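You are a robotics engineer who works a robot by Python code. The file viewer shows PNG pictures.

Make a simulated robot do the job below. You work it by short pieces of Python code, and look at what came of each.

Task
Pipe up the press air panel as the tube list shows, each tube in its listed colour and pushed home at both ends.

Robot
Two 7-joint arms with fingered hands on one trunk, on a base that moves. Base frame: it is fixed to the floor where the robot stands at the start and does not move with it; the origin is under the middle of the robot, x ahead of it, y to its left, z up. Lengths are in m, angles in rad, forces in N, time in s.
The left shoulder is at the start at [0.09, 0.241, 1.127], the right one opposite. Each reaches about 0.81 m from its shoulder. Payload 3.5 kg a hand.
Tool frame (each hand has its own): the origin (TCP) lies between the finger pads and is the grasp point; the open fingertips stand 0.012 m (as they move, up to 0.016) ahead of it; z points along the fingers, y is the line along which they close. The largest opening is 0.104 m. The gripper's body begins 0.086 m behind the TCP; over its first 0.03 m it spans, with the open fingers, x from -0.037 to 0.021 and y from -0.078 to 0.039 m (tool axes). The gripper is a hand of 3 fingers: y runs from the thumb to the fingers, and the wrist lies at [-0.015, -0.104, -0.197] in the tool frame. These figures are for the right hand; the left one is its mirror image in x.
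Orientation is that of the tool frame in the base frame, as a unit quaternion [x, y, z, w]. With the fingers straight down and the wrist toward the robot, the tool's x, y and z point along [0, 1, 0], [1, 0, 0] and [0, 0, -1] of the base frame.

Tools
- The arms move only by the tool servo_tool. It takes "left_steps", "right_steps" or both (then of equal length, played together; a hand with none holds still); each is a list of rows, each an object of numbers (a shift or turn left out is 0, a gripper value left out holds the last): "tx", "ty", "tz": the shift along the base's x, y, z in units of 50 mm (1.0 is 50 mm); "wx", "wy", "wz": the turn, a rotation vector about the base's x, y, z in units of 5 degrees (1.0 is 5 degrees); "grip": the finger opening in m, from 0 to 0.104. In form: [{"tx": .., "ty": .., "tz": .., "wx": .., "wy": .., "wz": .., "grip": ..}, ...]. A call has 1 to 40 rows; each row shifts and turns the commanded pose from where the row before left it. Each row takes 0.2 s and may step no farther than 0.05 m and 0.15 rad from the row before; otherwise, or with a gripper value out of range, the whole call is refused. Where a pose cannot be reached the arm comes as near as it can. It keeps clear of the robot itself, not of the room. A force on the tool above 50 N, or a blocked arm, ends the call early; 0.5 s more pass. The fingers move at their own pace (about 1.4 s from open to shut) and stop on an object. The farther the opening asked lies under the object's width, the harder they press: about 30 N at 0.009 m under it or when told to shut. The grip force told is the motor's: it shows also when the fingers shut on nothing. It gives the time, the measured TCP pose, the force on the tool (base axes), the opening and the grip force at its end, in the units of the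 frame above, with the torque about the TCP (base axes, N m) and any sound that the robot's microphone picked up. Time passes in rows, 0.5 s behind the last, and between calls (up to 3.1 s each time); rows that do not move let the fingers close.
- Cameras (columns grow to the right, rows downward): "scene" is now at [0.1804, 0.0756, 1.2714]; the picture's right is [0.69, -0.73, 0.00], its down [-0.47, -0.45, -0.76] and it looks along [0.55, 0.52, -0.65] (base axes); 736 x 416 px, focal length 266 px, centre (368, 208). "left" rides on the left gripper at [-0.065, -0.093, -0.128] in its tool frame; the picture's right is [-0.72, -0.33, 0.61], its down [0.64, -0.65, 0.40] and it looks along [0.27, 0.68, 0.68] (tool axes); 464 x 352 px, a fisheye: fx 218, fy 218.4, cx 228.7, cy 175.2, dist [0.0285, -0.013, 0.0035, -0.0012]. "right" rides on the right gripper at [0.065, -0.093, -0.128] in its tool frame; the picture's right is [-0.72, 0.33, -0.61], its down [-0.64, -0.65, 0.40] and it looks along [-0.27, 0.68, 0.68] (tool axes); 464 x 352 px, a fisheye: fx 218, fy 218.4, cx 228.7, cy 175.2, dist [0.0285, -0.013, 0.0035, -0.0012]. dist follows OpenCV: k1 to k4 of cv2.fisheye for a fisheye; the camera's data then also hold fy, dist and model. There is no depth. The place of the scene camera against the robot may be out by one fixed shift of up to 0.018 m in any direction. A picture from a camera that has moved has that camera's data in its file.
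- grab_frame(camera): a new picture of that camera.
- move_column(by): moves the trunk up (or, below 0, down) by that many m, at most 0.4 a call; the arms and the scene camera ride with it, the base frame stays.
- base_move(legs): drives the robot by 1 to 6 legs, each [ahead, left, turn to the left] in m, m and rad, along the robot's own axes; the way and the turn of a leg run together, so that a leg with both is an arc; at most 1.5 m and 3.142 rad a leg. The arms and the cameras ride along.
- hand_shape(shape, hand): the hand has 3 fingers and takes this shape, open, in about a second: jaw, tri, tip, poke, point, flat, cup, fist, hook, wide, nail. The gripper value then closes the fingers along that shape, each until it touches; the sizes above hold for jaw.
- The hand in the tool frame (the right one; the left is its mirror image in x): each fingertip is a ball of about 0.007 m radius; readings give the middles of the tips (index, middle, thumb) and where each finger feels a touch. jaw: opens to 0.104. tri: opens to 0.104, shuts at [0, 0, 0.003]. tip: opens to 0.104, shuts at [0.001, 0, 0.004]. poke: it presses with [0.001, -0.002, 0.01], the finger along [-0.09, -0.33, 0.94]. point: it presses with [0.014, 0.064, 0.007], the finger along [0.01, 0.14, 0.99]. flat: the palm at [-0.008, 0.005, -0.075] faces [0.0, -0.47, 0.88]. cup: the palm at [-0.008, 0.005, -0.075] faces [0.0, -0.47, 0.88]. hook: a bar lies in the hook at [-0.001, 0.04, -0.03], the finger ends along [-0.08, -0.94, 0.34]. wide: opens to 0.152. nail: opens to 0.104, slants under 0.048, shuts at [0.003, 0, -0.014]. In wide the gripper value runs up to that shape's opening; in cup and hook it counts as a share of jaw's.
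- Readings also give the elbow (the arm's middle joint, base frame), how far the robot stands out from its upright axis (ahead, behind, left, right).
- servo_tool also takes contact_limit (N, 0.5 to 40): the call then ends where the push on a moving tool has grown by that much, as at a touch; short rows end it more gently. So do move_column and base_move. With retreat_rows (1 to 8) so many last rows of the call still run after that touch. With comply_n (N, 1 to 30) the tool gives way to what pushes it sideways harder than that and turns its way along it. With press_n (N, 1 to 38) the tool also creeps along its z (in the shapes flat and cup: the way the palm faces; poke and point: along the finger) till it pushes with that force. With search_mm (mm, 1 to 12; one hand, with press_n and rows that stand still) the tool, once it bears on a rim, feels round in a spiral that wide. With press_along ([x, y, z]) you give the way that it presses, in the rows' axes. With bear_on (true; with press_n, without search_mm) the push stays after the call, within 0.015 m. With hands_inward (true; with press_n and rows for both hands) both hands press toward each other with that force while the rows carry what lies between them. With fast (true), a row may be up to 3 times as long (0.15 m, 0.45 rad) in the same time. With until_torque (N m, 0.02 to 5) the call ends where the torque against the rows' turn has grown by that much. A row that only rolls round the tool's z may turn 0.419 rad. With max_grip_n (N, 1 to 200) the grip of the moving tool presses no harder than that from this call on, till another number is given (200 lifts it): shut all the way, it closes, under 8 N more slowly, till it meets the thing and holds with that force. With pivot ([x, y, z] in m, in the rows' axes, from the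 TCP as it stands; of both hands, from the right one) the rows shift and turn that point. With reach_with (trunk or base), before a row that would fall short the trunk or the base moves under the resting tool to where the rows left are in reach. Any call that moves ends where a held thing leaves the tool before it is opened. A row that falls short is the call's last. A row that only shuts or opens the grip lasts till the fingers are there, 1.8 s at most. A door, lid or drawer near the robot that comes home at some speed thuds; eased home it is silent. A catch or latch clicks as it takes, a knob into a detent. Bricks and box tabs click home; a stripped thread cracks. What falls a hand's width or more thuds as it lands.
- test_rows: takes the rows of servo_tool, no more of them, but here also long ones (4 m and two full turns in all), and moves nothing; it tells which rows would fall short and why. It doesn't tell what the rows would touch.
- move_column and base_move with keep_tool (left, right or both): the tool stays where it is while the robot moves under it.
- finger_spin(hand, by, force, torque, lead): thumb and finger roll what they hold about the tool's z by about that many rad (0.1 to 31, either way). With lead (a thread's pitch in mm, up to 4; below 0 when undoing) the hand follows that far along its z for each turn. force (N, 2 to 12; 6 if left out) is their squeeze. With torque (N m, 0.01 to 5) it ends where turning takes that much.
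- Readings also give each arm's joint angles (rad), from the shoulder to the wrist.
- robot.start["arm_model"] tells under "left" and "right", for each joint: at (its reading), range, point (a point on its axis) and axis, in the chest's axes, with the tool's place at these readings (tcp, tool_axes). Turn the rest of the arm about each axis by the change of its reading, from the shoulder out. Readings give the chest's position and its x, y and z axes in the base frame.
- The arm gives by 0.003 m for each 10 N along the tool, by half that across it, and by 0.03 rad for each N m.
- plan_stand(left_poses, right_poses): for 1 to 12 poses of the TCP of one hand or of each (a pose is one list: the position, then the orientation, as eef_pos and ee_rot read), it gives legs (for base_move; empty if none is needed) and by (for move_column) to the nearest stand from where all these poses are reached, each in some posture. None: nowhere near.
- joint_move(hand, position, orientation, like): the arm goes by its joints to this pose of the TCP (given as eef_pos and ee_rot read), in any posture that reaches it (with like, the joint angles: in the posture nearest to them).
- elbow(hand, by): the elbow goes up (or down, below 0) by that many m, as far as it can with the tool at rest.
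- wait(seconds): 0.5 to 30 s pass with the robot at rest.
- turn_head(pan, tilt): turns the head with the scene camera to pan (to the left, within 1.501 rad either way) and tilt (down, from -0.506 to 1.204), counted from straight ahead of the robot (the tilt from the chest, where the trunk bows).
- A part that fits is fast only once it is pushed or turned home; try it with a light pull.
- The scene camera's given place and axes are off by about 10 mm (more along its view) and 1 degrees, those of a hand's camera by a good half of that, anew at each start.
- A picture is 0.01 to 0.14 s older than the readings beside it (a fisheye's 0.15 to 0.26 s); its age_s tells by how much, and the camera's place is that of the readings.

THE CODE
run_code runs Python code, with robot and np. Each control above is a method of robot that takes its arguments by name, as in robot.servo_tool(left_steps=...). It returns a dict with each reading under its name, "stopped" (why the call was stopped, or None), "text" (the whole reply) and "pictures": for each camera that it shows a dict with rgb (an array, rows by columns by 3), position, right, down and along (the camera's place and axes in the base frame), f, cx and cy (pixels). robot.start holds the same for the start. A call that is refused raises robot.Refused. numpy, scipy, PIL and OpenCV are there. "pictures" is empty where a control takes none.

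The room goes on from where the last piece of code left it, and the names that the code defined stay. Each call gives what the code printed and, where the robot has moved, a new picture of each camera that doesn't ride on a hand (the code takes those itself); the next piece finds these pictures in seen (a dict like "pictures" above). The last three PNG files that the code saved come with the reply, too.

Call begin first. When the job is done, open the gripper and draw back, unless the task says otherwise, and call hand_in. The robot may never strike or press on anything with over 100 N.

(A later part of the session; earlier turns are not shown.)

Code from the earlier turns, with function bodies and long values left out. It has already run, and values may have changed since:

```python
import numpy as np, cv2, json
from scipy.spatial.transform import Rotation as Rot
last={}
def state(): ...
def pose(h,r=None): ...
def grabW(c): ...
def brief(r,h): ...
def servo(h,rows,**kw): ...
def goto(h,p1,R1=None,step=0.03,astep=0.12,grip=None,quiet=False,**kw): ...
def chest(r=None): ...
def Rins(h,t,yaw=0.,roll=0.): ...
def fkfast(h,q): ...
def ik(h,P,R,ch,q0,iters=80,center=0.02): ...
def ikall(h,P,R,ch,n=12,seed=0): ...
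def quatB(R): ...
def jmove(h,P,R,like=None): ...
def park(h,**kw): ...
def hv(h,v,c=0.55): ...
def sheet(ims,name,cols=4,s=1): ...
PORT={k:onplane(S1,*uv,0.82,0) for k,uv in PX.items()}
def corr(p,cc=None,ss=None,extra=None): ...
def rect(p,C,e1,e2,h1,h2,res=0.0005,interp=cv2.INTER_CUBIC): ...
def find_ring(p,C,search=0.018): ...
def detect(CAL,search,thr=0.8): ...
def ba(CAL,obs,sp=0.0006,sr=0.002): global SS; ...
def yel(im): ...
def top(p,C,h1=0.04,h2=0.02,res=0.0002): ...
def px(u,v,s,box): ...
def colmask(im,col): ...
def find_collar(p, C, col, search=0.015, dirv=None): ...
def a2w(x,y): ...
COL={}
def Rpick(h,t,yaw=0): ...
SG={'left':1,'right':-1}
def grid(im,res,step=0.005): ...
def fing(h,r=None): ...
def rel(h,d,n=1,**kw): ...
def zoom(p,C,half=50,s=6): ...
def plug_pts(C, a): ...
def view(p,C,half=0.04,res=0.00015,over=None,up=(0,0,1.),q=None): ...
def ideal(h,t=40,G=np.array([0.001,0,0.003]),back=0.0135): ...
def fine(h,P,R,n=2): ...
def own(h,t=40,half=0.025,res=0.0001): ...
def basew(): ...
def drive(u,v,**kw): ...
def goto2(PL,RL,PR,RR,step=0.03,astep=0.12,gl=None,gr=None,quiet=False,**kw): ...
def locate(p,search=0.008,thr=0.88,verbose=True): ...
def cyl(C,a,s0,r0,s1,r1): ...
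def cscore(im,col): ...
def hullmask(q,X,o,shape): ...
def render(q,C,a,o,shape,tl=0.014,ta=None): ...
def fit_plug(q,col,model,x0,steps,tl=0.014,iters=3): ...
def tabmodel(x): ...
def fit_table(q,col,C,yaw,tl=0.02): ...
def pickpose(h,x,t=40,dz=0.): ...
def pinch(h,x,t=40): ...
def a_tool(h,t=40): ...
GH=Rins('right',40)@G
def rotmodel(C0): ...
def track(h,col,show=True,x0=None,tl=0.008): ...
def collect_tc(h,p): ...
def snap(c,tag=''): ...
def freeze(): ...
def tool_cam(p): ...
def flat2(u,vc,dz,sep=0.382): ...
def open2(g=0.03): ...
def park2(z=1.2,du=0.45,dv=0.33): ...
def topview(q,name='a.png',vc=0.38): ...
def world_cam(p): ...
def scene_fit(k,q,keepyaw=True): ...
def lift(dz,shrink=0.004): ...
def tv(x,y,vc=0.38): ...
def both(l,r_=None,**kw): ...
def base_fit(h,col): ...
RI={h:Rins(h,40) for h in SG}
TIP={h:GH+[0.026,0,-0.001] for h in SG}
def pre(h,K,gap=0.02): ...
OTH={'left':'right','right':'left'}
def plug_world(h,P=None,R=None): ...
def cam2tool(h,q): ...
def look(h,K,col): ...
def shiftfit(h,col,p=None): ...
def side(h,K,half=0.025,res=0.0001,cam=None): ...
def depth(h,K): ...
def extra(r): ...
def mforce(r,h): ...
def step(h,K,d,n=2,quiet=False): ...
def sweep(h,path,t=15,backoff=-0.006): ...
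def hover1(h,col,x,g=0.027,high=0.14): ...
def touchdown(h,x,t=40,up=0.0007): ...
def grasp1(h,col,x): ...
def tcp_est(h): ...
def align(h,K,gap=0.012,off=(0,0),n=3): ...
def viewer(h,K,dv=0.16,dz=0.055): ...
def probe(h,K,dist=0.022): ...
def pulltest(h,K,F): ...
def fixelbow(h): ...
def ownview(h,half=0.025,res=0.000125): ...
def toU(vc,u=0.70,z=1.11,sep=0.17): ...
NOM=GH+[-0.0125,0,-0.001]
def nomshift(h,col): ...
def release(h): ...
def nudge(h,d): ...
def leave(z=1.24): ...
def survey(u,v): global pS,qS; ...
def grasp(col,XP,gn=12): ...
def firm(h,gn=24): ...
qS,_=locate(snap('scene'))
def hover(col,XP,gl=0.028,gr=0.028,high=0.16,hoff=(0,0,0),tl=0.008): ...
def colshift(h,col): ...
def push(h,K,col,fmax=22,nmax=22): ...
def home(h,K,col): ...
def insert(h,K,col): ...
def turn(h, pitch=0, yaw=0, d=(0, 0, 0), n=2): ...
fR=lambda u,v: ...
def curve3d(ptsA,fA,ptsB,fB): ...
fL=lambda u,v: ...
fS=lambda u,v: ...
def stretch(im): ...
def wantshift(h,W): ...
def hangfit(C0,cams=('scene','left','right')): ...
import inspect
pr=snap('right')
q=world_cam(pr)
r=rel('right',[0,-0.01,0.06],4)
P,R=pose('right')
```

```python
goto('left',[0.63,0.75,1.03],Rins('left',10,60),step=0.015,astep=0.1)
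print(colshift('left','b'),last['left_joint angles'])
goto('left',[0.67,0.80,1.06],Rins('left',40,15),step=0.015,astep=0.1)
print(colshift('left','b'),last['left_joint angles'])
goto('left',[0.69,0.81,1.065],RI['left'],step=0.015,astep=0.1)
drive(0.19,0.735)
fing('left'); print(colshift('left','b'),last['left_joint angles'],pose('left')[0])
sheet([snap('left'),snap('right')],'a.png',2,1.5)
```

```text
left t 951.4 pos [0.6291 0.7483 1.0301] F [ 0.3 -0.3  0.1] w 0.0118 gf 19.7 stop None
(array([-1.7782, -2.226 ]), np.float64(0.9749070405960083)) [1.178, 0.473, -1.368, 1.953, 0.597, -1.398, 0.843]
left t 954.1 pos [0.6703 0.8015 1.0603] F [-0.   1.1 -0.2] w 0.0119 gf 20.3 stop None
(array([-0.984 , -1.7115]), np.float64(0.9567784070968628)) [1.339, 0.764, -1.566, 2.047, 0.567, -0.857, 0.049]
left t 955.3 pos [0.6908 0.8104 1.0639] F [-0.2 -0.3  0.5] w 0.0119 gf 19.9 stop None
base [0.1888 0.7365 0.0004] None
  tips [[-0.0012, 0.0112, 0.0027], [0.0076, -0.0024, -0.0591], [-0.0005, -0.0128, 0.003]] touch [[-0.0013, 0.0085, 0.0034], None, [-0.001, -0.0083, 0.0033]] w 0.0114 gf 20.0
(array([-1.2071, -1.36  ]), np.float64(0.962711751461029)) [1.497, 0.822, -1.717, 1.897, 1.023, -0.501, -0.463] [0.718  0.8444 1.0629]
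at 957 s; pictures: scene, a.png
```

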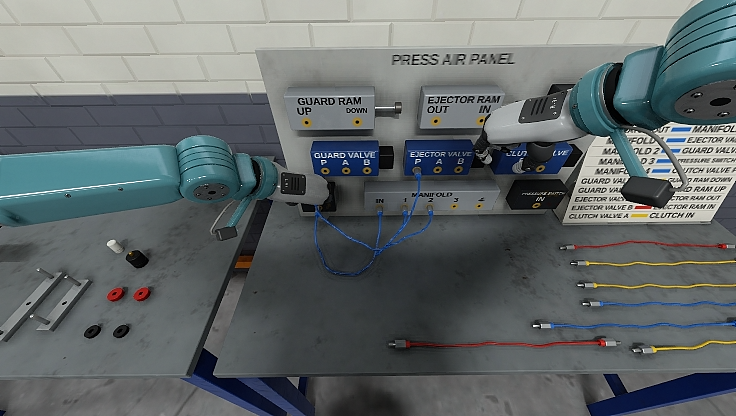

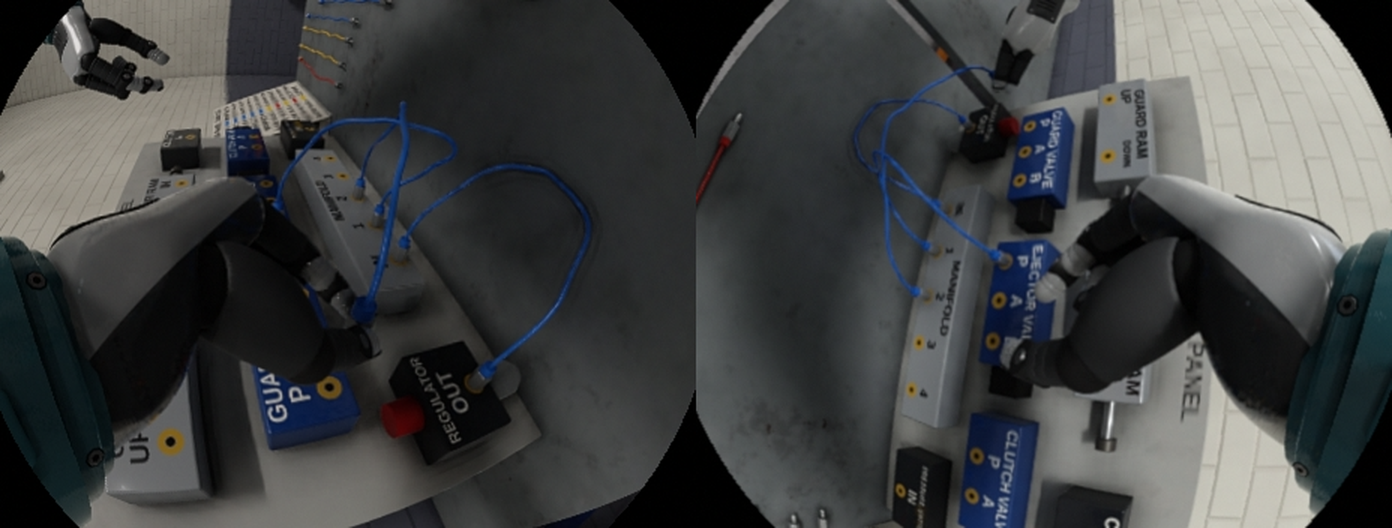

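```python
K='GV_P'
fixelbow('left')
Pv,Rv=viewer('right',K,0.165,0.065)
goto('right',[0.70,Pv[1],1.19],Rv,quiet=True)
goto2(pre('left',K,0.03),RI['left'],Pv,Rv,step=0.02)
align('left',K,0.012,(0,-0.001))
print(colshift('left','b'),last['left_joint angles'])
sheet(side('left',K)+[ownview('left',0.025,0.0001)],'a.png',3,1.2)
```

```text
left t 963.5 pos [0.7498 0.8372 1.0675] F [-0.6 -1.2 -1.4] w 0.0117 gf 20.1 stop None
right t 963.5 pos [0.7498 0.6736 1.1287] F [-0.3  0.3  0.4] w 0.0312 gf 0.0 stop None
align errs [[-0.9, -1.2, -0.4], [0.1, -0.0, 1.9], [0.1, 0.5, -0.9]] final [-0.2  0.2 -1. ] 
(array([-1.7675, -1.5479]), np.float64(0.9476524591445923)) [1.553, 0.698, -1.749, 1.663, 1.285, -0.454, -0.698]
view from right dist 0.331 dir [ 0.63  0.72 -0.29]
at 967 s; pictures: scene, a.png
```

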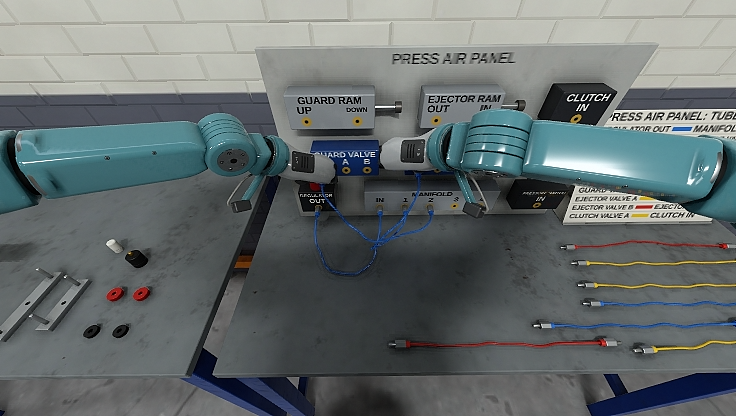

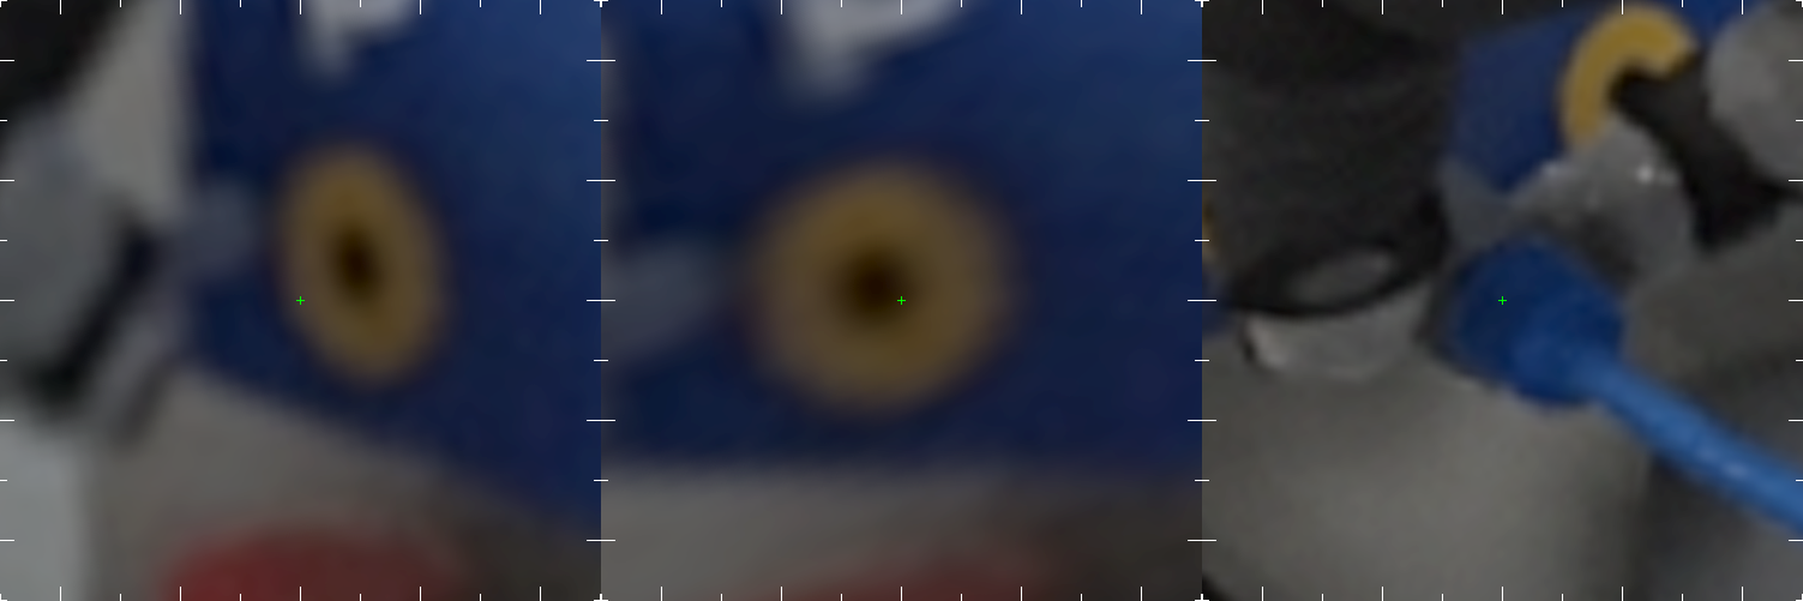

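```python
print(GH,TIP,NOM)
po=snap('right'); qo=corr(po); P,R=pose('left'); print(P, np.degrees(Rot.from_matrix(R@RI['left'].T).as_rotvec()))
C=P+NOM
im1=view(po,P+[0.01,0,-0.004],0.035,0.0001,q=qo)[0]
im2=view(po,P+[0.01,0,-0.004],0.035,0.0001,q=qo,over=plug_pts(C,np.array([1.,0,0])))[0]
sheet([im1,im2],'a.png',2,1.3)
```

```text
[ 0.0021  0.     -0.0041] {'left': array([ 0.0281,  0.    , -0.0051]), 'right': array([ 0.0281,  0.    , -0.0051])} [-0.0104  0.     -0.0051]
[0.768  0.8384 1.0687] [ 0.3275 -0.1354 -0.0511]
at 967 s; pictures: a.png
```

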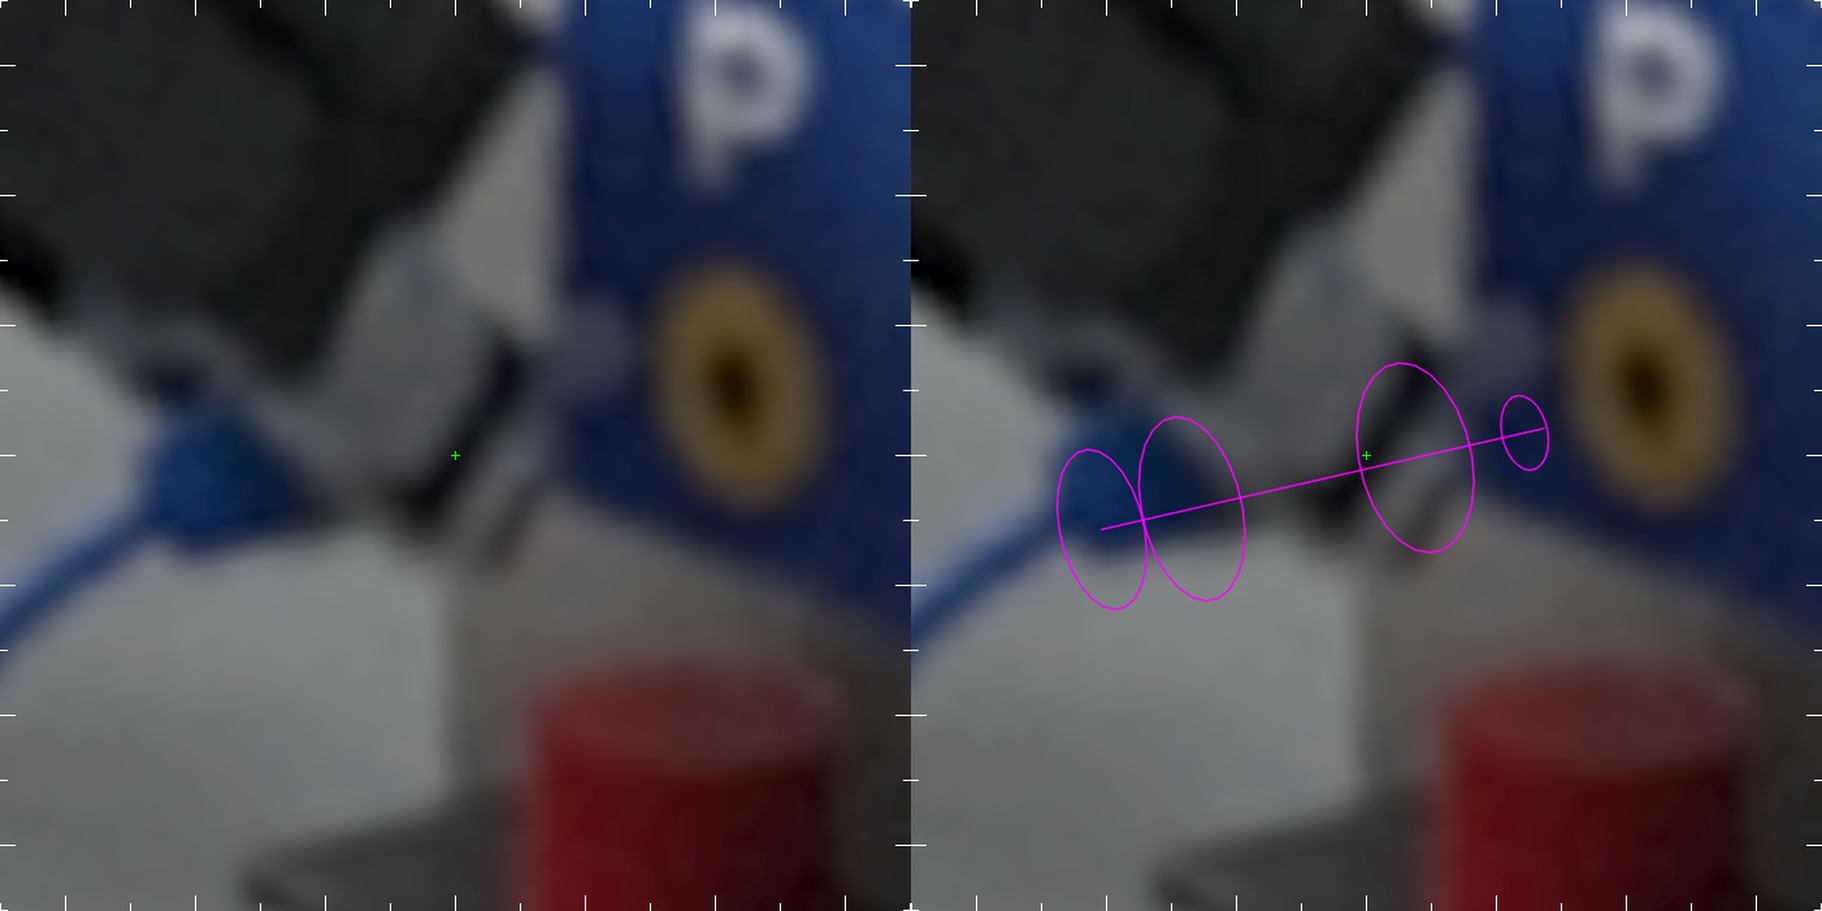

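```python
turn('left',pitch=-6,d=(0,-0.0007,-0.0030)); state(); P,R=pose('left'); print(P,colshift('left','b'),last['left_joint angles'])
sheet(side('left',K)+[ownview('left',0.025,0.0001)],'a.png',3,1.2)
```

```text
[0.7682 0.8371 1.063 ] (array([-1.287 , -1.0692]), np.float64(0.9591668844223022)) [1.587, 0.66, -1.765, 1.578, 1.548, -0.51, -0.86]
view from right dist 0.331 dir [ 0.63  0.72 -0.29]
at 968 s; pictures: scene, a.png
```

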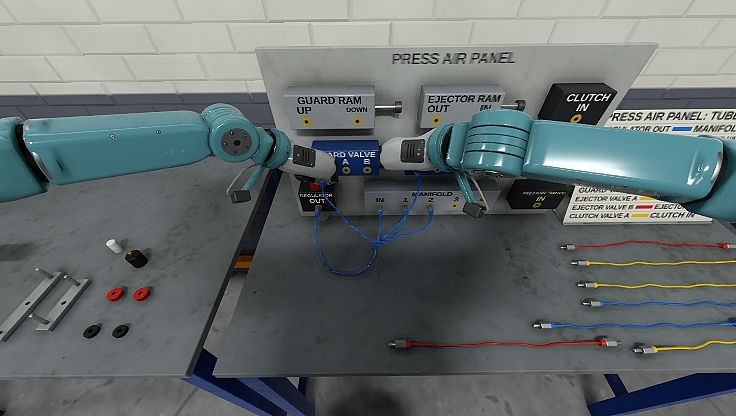

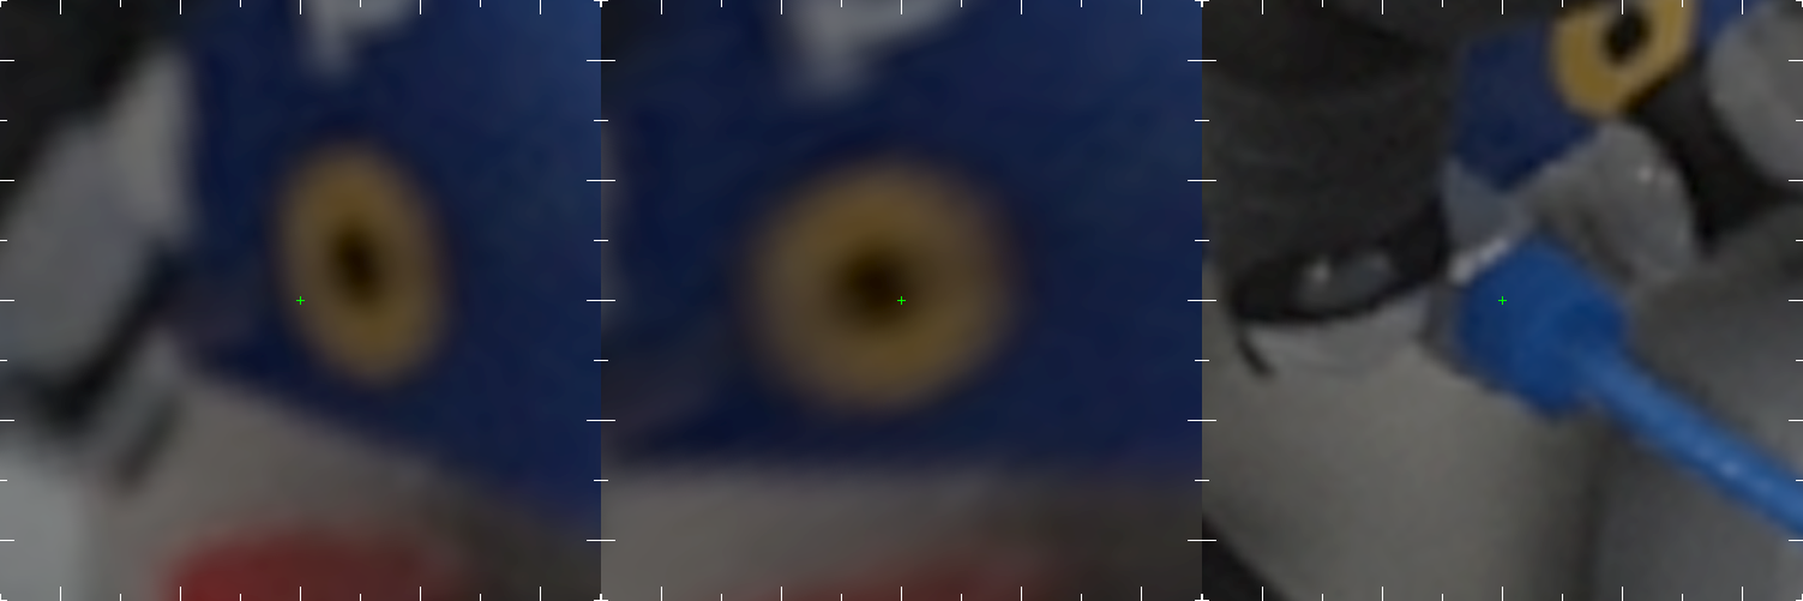

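```python
nudge('left',[0,0,0.0015]); state(); print(pose('left')[0])
ok=insert('left',K,'b'); print(ok)
```

```text
[0.7694 0.8374 1.0656]
left t 972.3 pos [0.7856 0.8365 1.0659] F [ 0.4 -1.2  0. ] w 0.0114 gf 19.8 stop stopped in row 12 (left hand): the force on the tool changed by as much as was asked; the commanded pose now lies on the row's line, as far along as the tool got
probe depth 5.7 lat [-2.  -2.4] 
collar [-1.3 -1.1] -> [-0.7 -0.7] 0.95
view from right dist 0.331 dir [ 0.63  0.72 -0.29]
firm 22.1 
push 5.3:[-2, 0, -1](0.0,-0.1) | 7.9:[-4, -1, -1](0.4,-0.0) | 8.8:[-3, -1, -1](0.4,-0.3) | 9.1:[-5, 0, -1](0.5,-0.2) | 10.0:[-7, 0, -1](0.7,-0.2) | 10.7:[-8, 1, -1](0.4,-0.1) | 10.8:[-10, 1, -1](0.6,0.2) | 11.3:[-11, 1, -1](0.7,0.2) | 12.2:[-13, 1, -1](0.9,0.7) | 16.1:[-10, 1, -1](0.3,0.5) snap snap
  tips [[-0.0009, 0.0112, 0.0036], [0.0076, -0.0024, -0.0591], [-0.0008, -0.0126, 0.0035]] touch [[-0.0004, 0.0071, 0.0029], None, [-0.001, -0.0085, 0.003]] w 0.0109 gf 21.7
pull 15.6:-5.2 | 14.8:-0.6 | 14.0:2.5 holds
view from right dist 0.331 dir [ 0.63  0.72 -0.29]
view from left dist 0.257 dir [ 0.73 -0.35 -0.59]
True
at 988 s; pictures: scene, a.png
```

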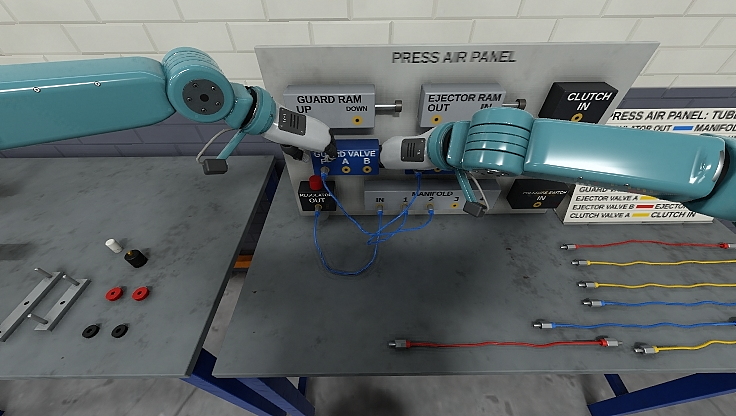

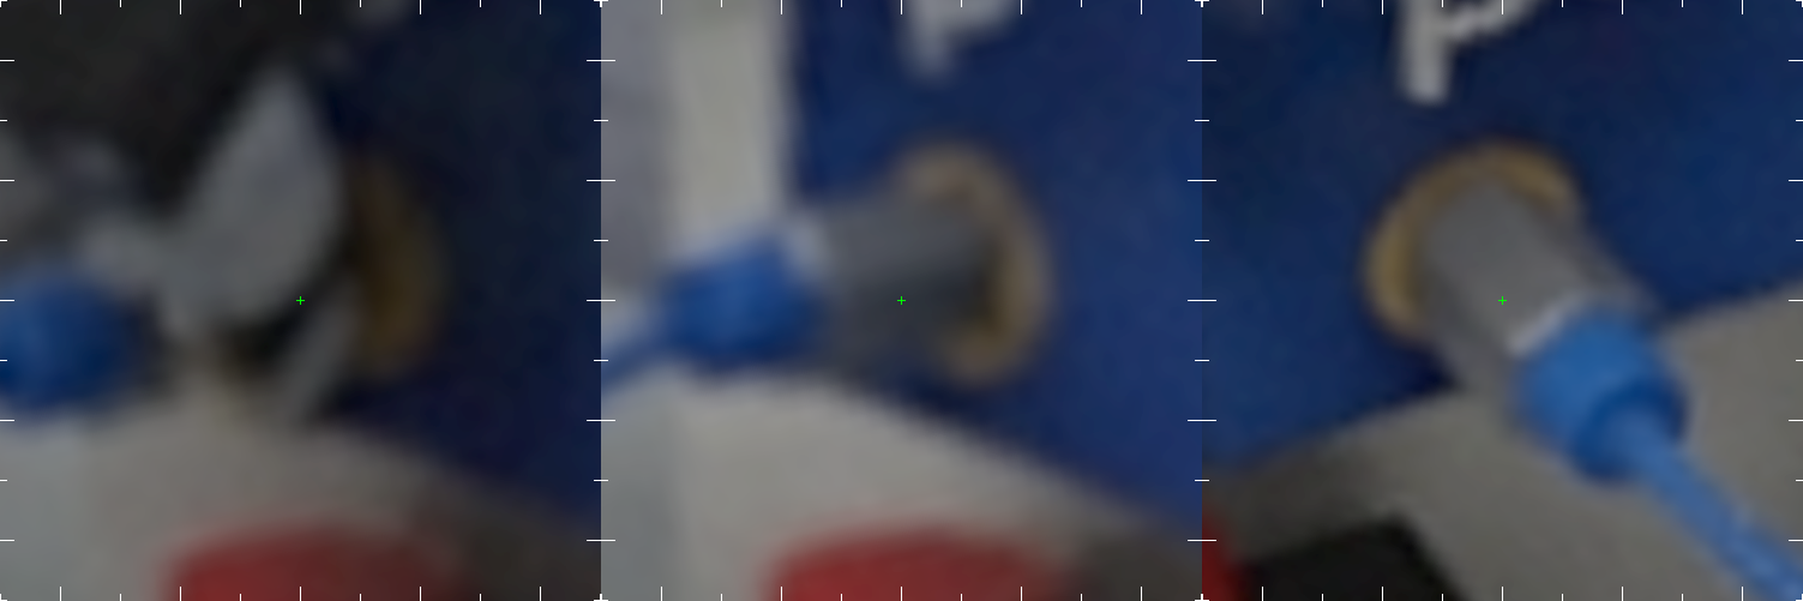

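```python
leave(1.24)
print(COL['b5'],COL['r2'],COL['y1'])
drive(0.04,0.735)
survey(0.04,0.168)
XP=scene_fit('b5',qS)
```

```text
{'left': array([0.5292, 0.3624, 0.8705]), 'right': array([ 0.5284, -0.026 ,  0.8705])} {'left': array([0.7116, 0.451 , 0.8705]), 'right': array([0.7112, 0.0629, 0.8705])} {'left': array([0.7205, 0.9492, 0.8705]), 'right': array([0.7173, 0.5613, 0.8705])}
base [ 0.0406  0.7377 -0.0026] None
base [0.043  0.1722 0.0044] None
locate scene 10 extra mm/mrad [-0.6 -0.2 -0.1  0.4 -0.2 -0.2] mean off [0. 0. 0.] rms 0.05
[2.032, 1.408, -1.641, 2.257, 1.323, -1.15, -0.038] [1.798, 1.41, -1.388, 2.26, 1.306, -1.196, -0.042]
b5 left [0.5298 0.3636] 90.7 0.934
b5 right [ 0.5295 -0.0227] -89.9 0.943
at 997 s; pictures: scene, a.png
```

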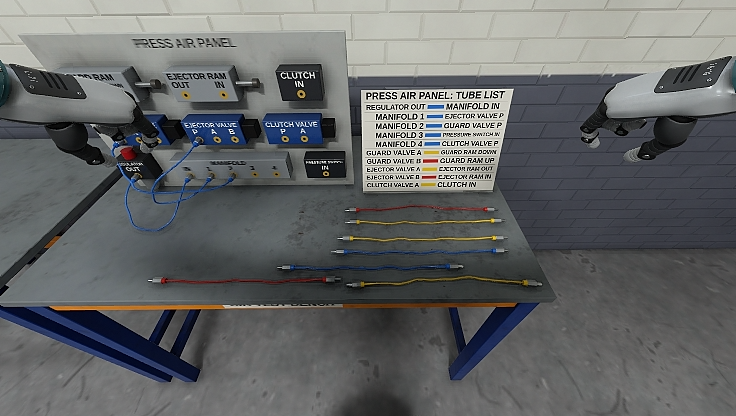

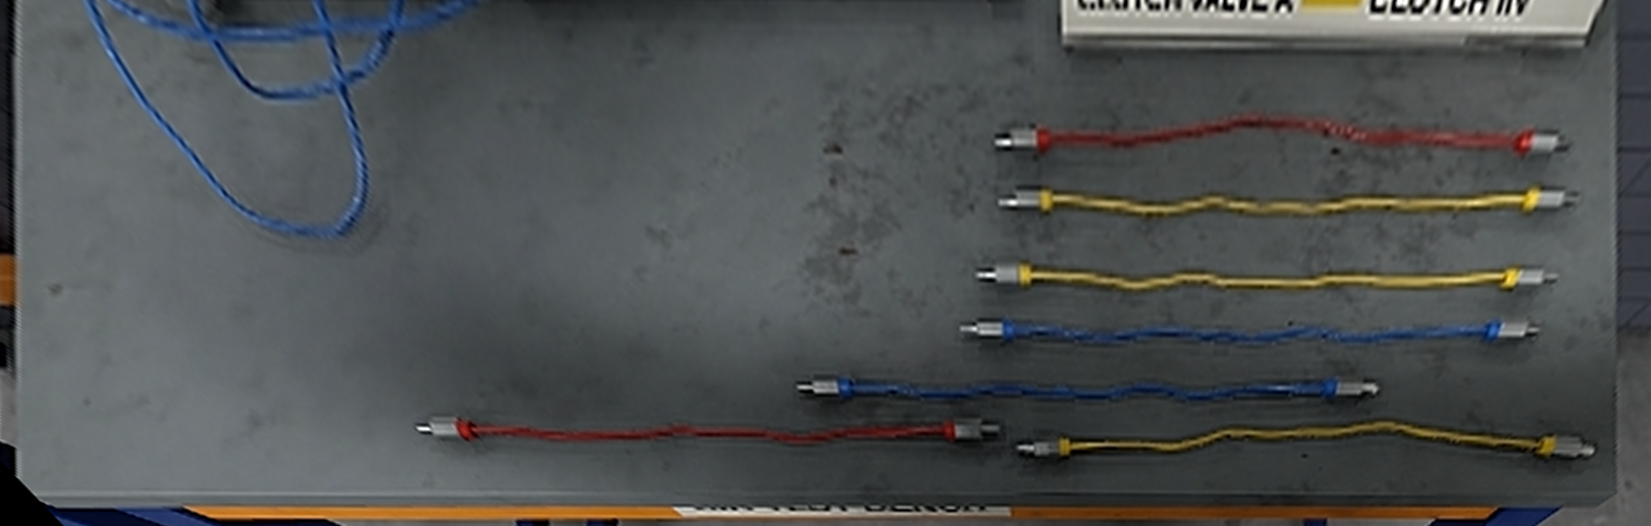

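```python
COL['r2']={'left':np.array([0.727,0.203,0.8705]),'right':np.array([0.726,-0.181,0.8705])}
COL['y1']={'left':np.array([0.481,0.185,0.8705]),'right':np.array([0.482,-0.198,0.8705])}
def grasp2(col,XP,gn=13,up=0.0003):
    goto2(*pickpose('left',XP['left'],dz=0.012),*pickpose('right',XP['right'],dz=0.012),step=0.01,quiet=True)
    for h in SG:
        touchdown(h,XP[h],up=up)
        r=servo(h,[{'grip':0.023}]); z0=pose(h)[0][2]
        r=servo(h,[{'grip':0.0},{},{}],max_grip_n=gn); print('  z at close',round(z0,4),end=' '); brief(r,h); fing(h)
    state()
    for h in SG: print(h,'colshift',colshift(h,col)); fing(h)
ims=hover('b',XP)
sheet(ims,'a.png',2,1.5)
```

```text
[1.283, 0.347, -1.986, 1.564, 0.445, -1.613, 1.325] [1.161, 0.382, -1.808, 1.559, 0.321, -1.662, 1.208]
left hand-cam shift [ 0.1 -0. ] tube dyaw 0.5 0.982
right hand-cam shift [ 0.  -0.2] tube dyaw -0.3 0.976
at 1002 s; pictures: scene, a.png
```

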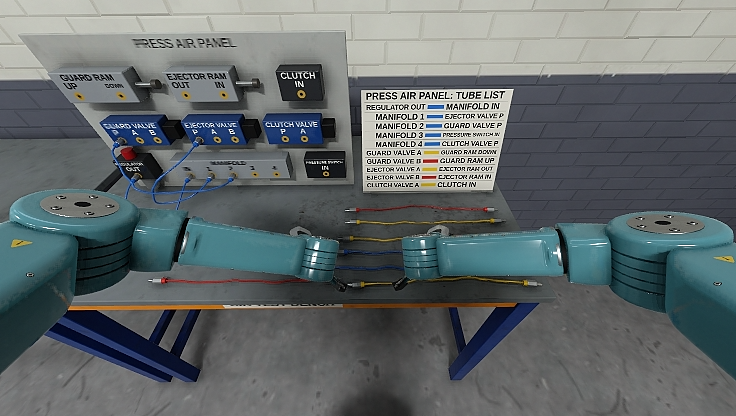

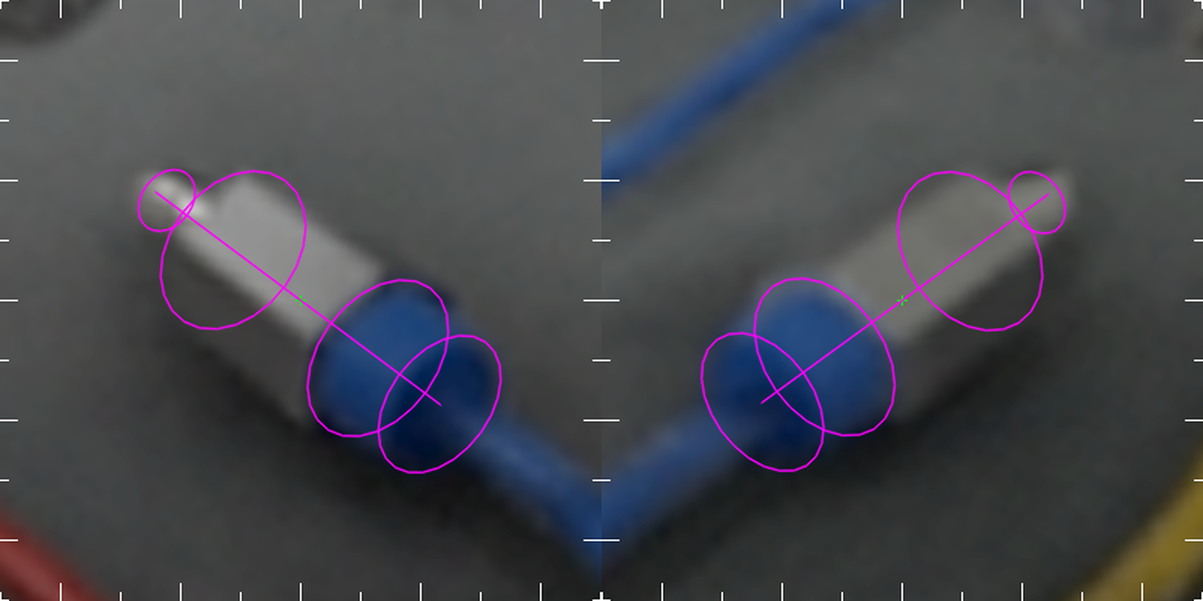

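```python
grasp2('b',XP)
sheet([ownview('left',0.025,0.0001),ownview('right',0.025,0.0001)],'a.png',2,1.2)
```

```text
left touch z 0.8716 True xy err [0.2 0.1]
  z at close 0.8712 left t 1008.2 pos [0.5301 0.3741 0.8712] F [-0.5 -0.7  0.5] w 0.0156 gf 9.7 stop None
  tips [[-0.0008, 0.012, 0.003], [0.0077, -0.0015, -0.0576], [0.0003, -0.014, 0.0022]] touch [[-0.0006, 0.0081, 0.0029], None, [-0.0002, -0.0098, 0.0028]] w 0.0156 gf 9.7
right touch z 0.8711 True xy err [ 0.5 -1.8]
  z at close 0.8711 right t 1013.8 pos [ 0.5299 -0.035   0.871 ] F [-0.6 -0.2  0.2] w 0.0136 gf 6.0 stop None
  tips [[0.001, 0.0117, 0.0035], [-0.0082, -0.0035, -0.052], [-0.0002, -0.015, 0.0037]] touch [[0.0011, 0.0072, 0.004], None, [-0.0006, -0.0089, 0.0026]] w 0.0136 gf 6.0
left colshift (array([-1.0256, -1.4642]), np.float64(0.9660815596580505))
  tips [[-0.0007, 0.0115, 0.0041], [0.0084, -0.0018, -0.0586], [0.0003, -0.0127, 0.0035]] touch [[-0.0022, 0.0082, 0.0037], None, [0.0001, -0.0081, 0.0032]] w 0.0131 gf 13.3
right colshift (array([-1.0968, -1.0743]), np.float64(0.9718466997146606))
  tips [[0.0014, 0.012, 0.0038], [-0.0078, -0.0026, -0.0562], [-0.0005, -0.0152, 0.0017]] touch [[0.001, 0.0073, 0.0042], None, [-0.0002, -0.0087, 0.0028]] w 0.0141 gf 5.9
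at 1014 s; pictures: scene, a.png
```

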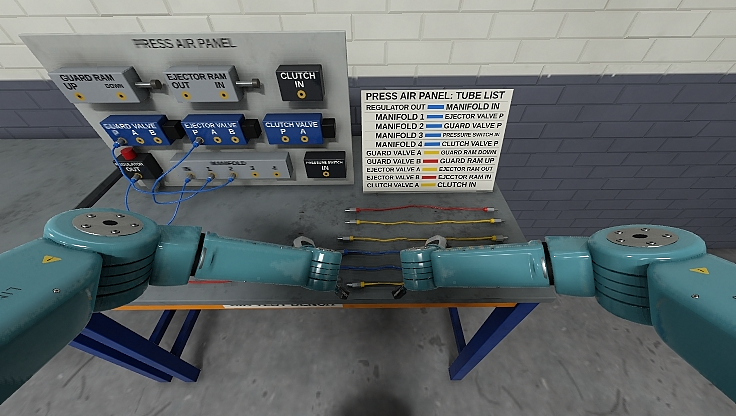

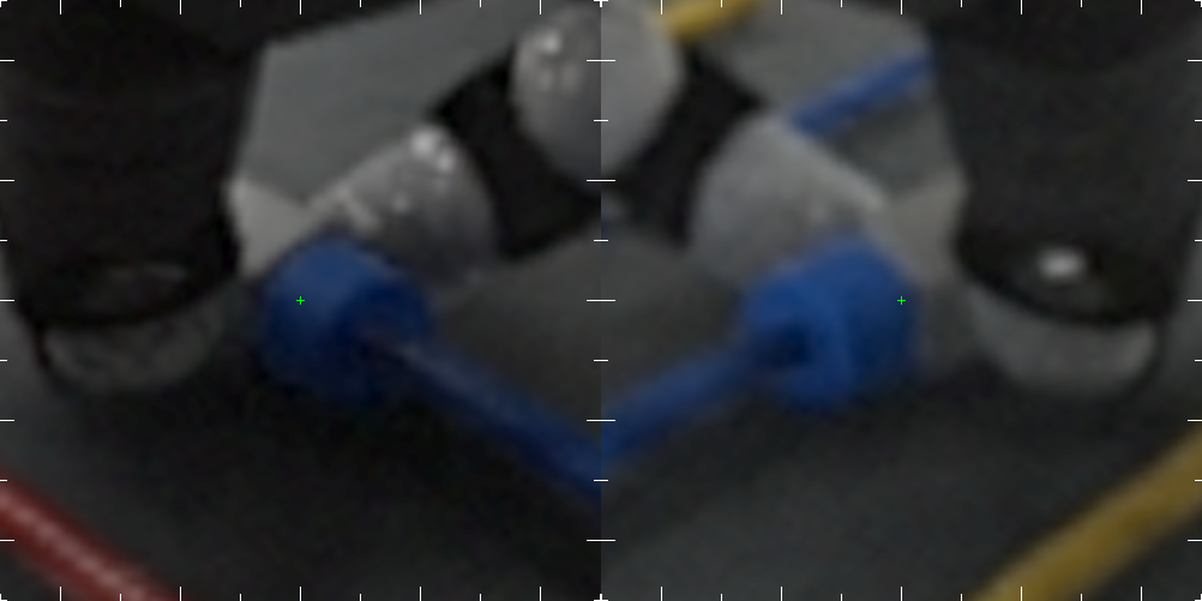

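```python
r=both([{'grip':0.0},{},{},{}],max_grip_n=20); print(r['stopped'])
for h in SG: print(h,'colshift',colshift(h,'b')); fing(h)
state()
for h in SG: print(h,'colshift',colshift(h,'b')); fing(h)
```

```text
None
left colshift (array([-1.0161, -1.4575]), np.float64(0.9645132422447205))
  tips [[-0.002, 0.0127, 0.0044], [0.0084, -0.0018, -0.0586], [0.0008, -0.0122, 0.002]] touch [[-0.0021, 0.009, 0.0056], None, [-0.0006, -0.0074, 0.0023]] w 0.0125 gf 19.8
right colshift (array([-1.8112, -1.2321]), np.float64(0.9701162576675415))
  tips [[0.0014, 0.012, 0.0038], [-0.0087, -0.0017, -0.0589], [-0.0002, -0.0139, 0.0021]] touch [[0.0013, 0.0073, 0.0033], None, [-0.0001, -0.0082, 0.0032]] w 0.0131 gf 9.0
left colshift (array([-1.0468, -1.3859]), np.float64(0.9568266868591309))
  tips [[-0.002, 0.0127, 0.0044], [0.0084, -0.0018, -0.0586], [0.0007, -0.0128, 0.002]] touch [[-0.0019, 0.0091, 0.0057], None, [0.0001, -0.0077, 0.0016]] w 0.0118 gf 19.9
right colshift (array([-1.7871, -1.3111]), np.float64(0.9647578001022339))
  tips [[0.0014, 0.012, 0.0038], [-0.0087, -0.0017, -0.0589], [-0.0002, -0.0139, 0.0021]] touch [[0.0006, 0.0071, 0.0044], None, [-0.0003, -0.0077, 0.003]] w 0.0131 gf 8.9
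at 1016 s; pictures: scene
```

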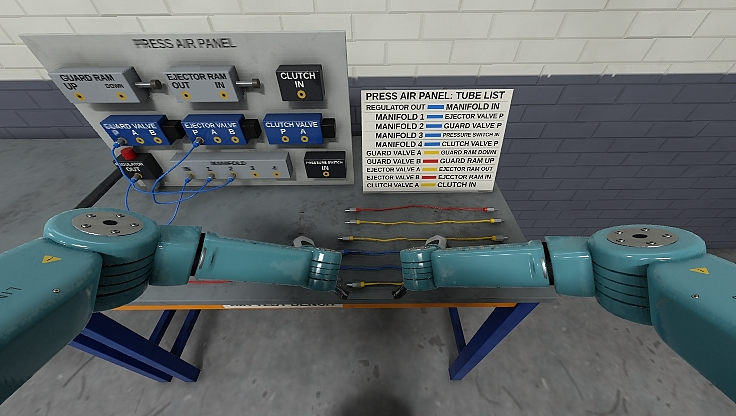

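```python
h='right'
servo(h,[{'grip':0.022},{}]); print(colshift(h,'b'),pose(h)[0])
r=servo(h,[{'grip':0.0},{},{},{},{}],max_grip_n=13); brief(r,h); fing(h); print(colshift(h,'b'))
state(); fing(h); print(colshift(h,'b'))
```

```text
(array([-1.4587, -1.1292]), np.float64(0.9698768258094788)) [ 0.5298 -0.035   0.8712]
right t 1019.2 pos [ 0.5301 -0.0343  0.8731] F [ 0.5 -1.   1.9] w 0.011 gf 13.0 stop None
  tips [[0.0018, 0.0122, 0.0041], [-0.0091, -0.0024, -0.0575], [-0.0001, -0.0133, 0.0036]] touch [[0.0019, 0.0092, 0.0044], None, [0.0018, -0.008, 0.0032]] w 0.011 gf 13.0
(array([-2.4718, -1.0765]), np.float64(0.9728209972381592))
  tips [[0.0018, 0.0122, 0.0041], [-0.0091, -0.0021, -0.0584], [-0.0001, -0.0133, 0.0036]] touch [[0.002, 0.0093, 0.005], None, [0.0014, -0.0081, 0.0036]] w 0.011 gf 13.2
(array([-2.409, -1.094]), np.float64(0.9677392840385437))
at 1020 s; pictures: scene
```

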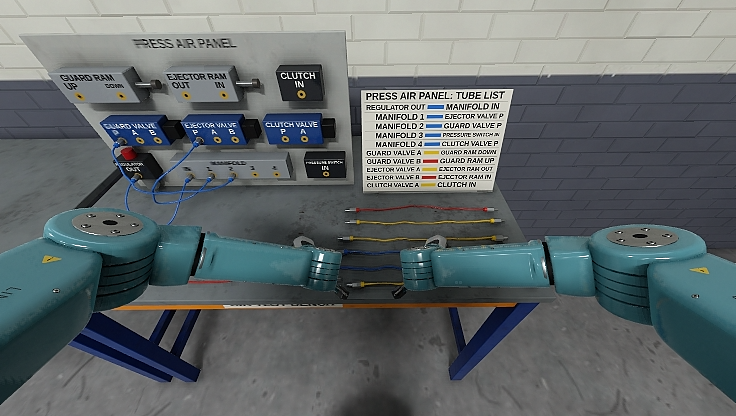

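```python
def chk(col):
    for h in SG:
        s,sc=colshift(h,col); print(h,'col',s.round(1),round(float(sc),2),'w',last[h+'_gripper_width'],'gf',last[h+'_grip_force'],end=' | ')
    print()
firm('right',18)
lift(0.10,0.008); chk('b')
toU(0.168); chk('b')
drive(0.19,0.41); chk('b'); print(pose('left')[0],pose('right')[0],last['left_joint angles'],last['right_joint angles'])
sheet([snap('left'),snap('right')],'a.png',2,1.5)
```

```text
firm 18.5 
  tips [[-0.0027, 0.0113, 0.0042], [0.0084, -0.0018, -0.0586], [-0.0046, -0.013, 0.003]] touch [[-0.0034, 0.0084, 0.0042], None, [-0.003, -0.0082, 0.0039]] w 0.0113 gf 20.0
  tips [[0.0014, 0.0122, 0.0039], [-0.0095, -0.0021, -0.0587], [-0.0001, -0.0133, 0.0036]] touch [[0.0014, 0.0089, 0.0039], None, [-0.0001, -0.0079, 0.0032]] w 0.011 gf 17.7
left col [1.5 0.6] 0.96 w 0.0113 gf 20.0 | right col [-2.  -1.3] 0.96 w 0.011 gf 17.7 | 
left col [-1.6 -0.3] 0.89 w 0.0116 gf 20.4 | right col [1.  0.5] 0.94 w 0.011 gf 18.6 | 
base [ 0.1899  0.4025 -0.0026] None
left col [0.6 1. ] 0.98 w 0.011 gf 20.1 | right col [-4.5 -0.3] 0.96 w 0.0104 gf 18.3 | 
[0.6978 0.4866 1.109 ] [0.6957 0.317  1.1108] [1.859, 0.724, -2.075, 2.004, 0.803, -0.414, 0.024] [1.775, 0.766, -1.96, 2.0, 0.918, -0.471, -0.14]
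at 1032 s; pictures: scene, a.png
```

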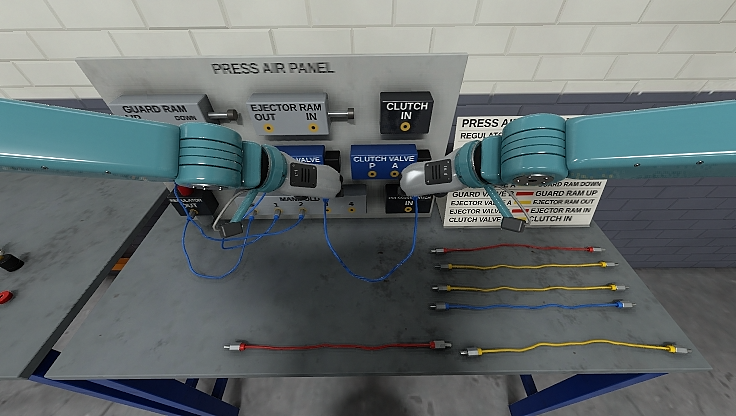

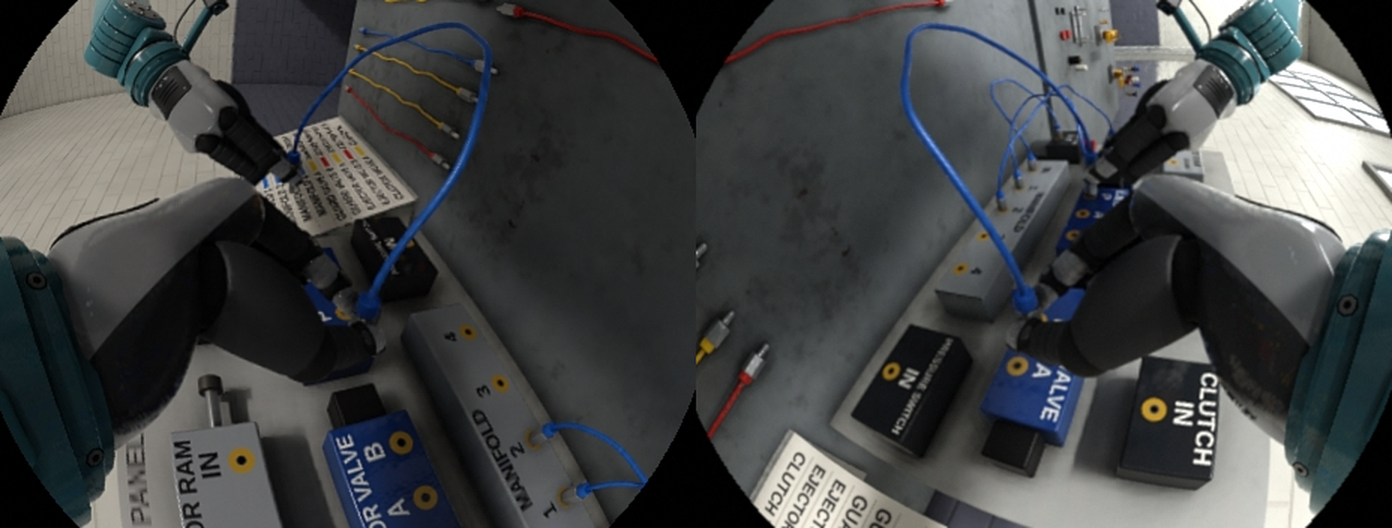

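```python
def lineup(h,K,col,dv=0.165,dz=0.06,gap=0.03,off=(0,0),via=None):
    o=OTH[h]; Pv,Rv=viewer(o,K,dv,dz); T={h:(pre(h,K,gap),RI[h]),o:(Pv,Rv)}
    if via is not None:
        V={k:(np.array([min(pose(k)[0][0],T[k][0][0]-via),T[k][0][1],T[k][0][2]]),T[k][1]) for k in SG}
        goto2(*V['left'],*V['right'],step=0.025,quiet=True)
    goto2(*T['left'],*T['right'],step=0.02,quiet=True)
    align(h,K,0.012,off); chk(col); print(last['left_joint angles'],last['right_joint angles'])
    look(h,K)
def look(h,K):
    po=snap(OTH[h]); qo=corr(po); P,R=pose(h); Ri=R@RI[h].T; C=P+Ri@NOM; a=Ri@np.array([1.,0,0])
    t=np.linspace(0,2*np.pi,33); ring=PORT[K]+0.0095*np.stack([0*t,np.cos(t),np.sin(t)],1)
    ctr=PORT[K]-[0.022,0,0]
    im1=view(po,ctr,0.032,0.0001,q=qo)[0]; im2=view(po,ctr,0.032,0.0001,q=qo,over=plug_pts(C,a)+[ring])[0]
    print('tip-port mm',((C+0.0385*a-PORT[K])*1000).round(1))
    sheet([im1,im2,ownview(h,0.032,0.0001)],'a.png',3,1.0)
print(PORT['M3'])
for h in SG: fixelbow(h)
K='M3'; lineup('left',K,'b')
```

```text
[0.808  0.5155 0.9438]
align errs [[0.9, 1.2, 0.4], [0.7, 0.7, -0.0], [-1.2, -0.5, 0.6]] final [-0.9  0.4  0.3] 
left col [0.1 0.7] 0.97 w 0.011 gf 19.9 | right col [-3.1 -0.5] 0.97 w 0.0104 gf 17.7 | 
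[1.253, 0.63, -1.714, 1.436, 1.26, -0.267, -0.894] [0.942, 0.548, -1.29, 1.73, 0.288, -0.672, -0.298]
tip-port mm [-10.6   0.5  -0.1]
at 1041 s; pictures: scene, a.png
```

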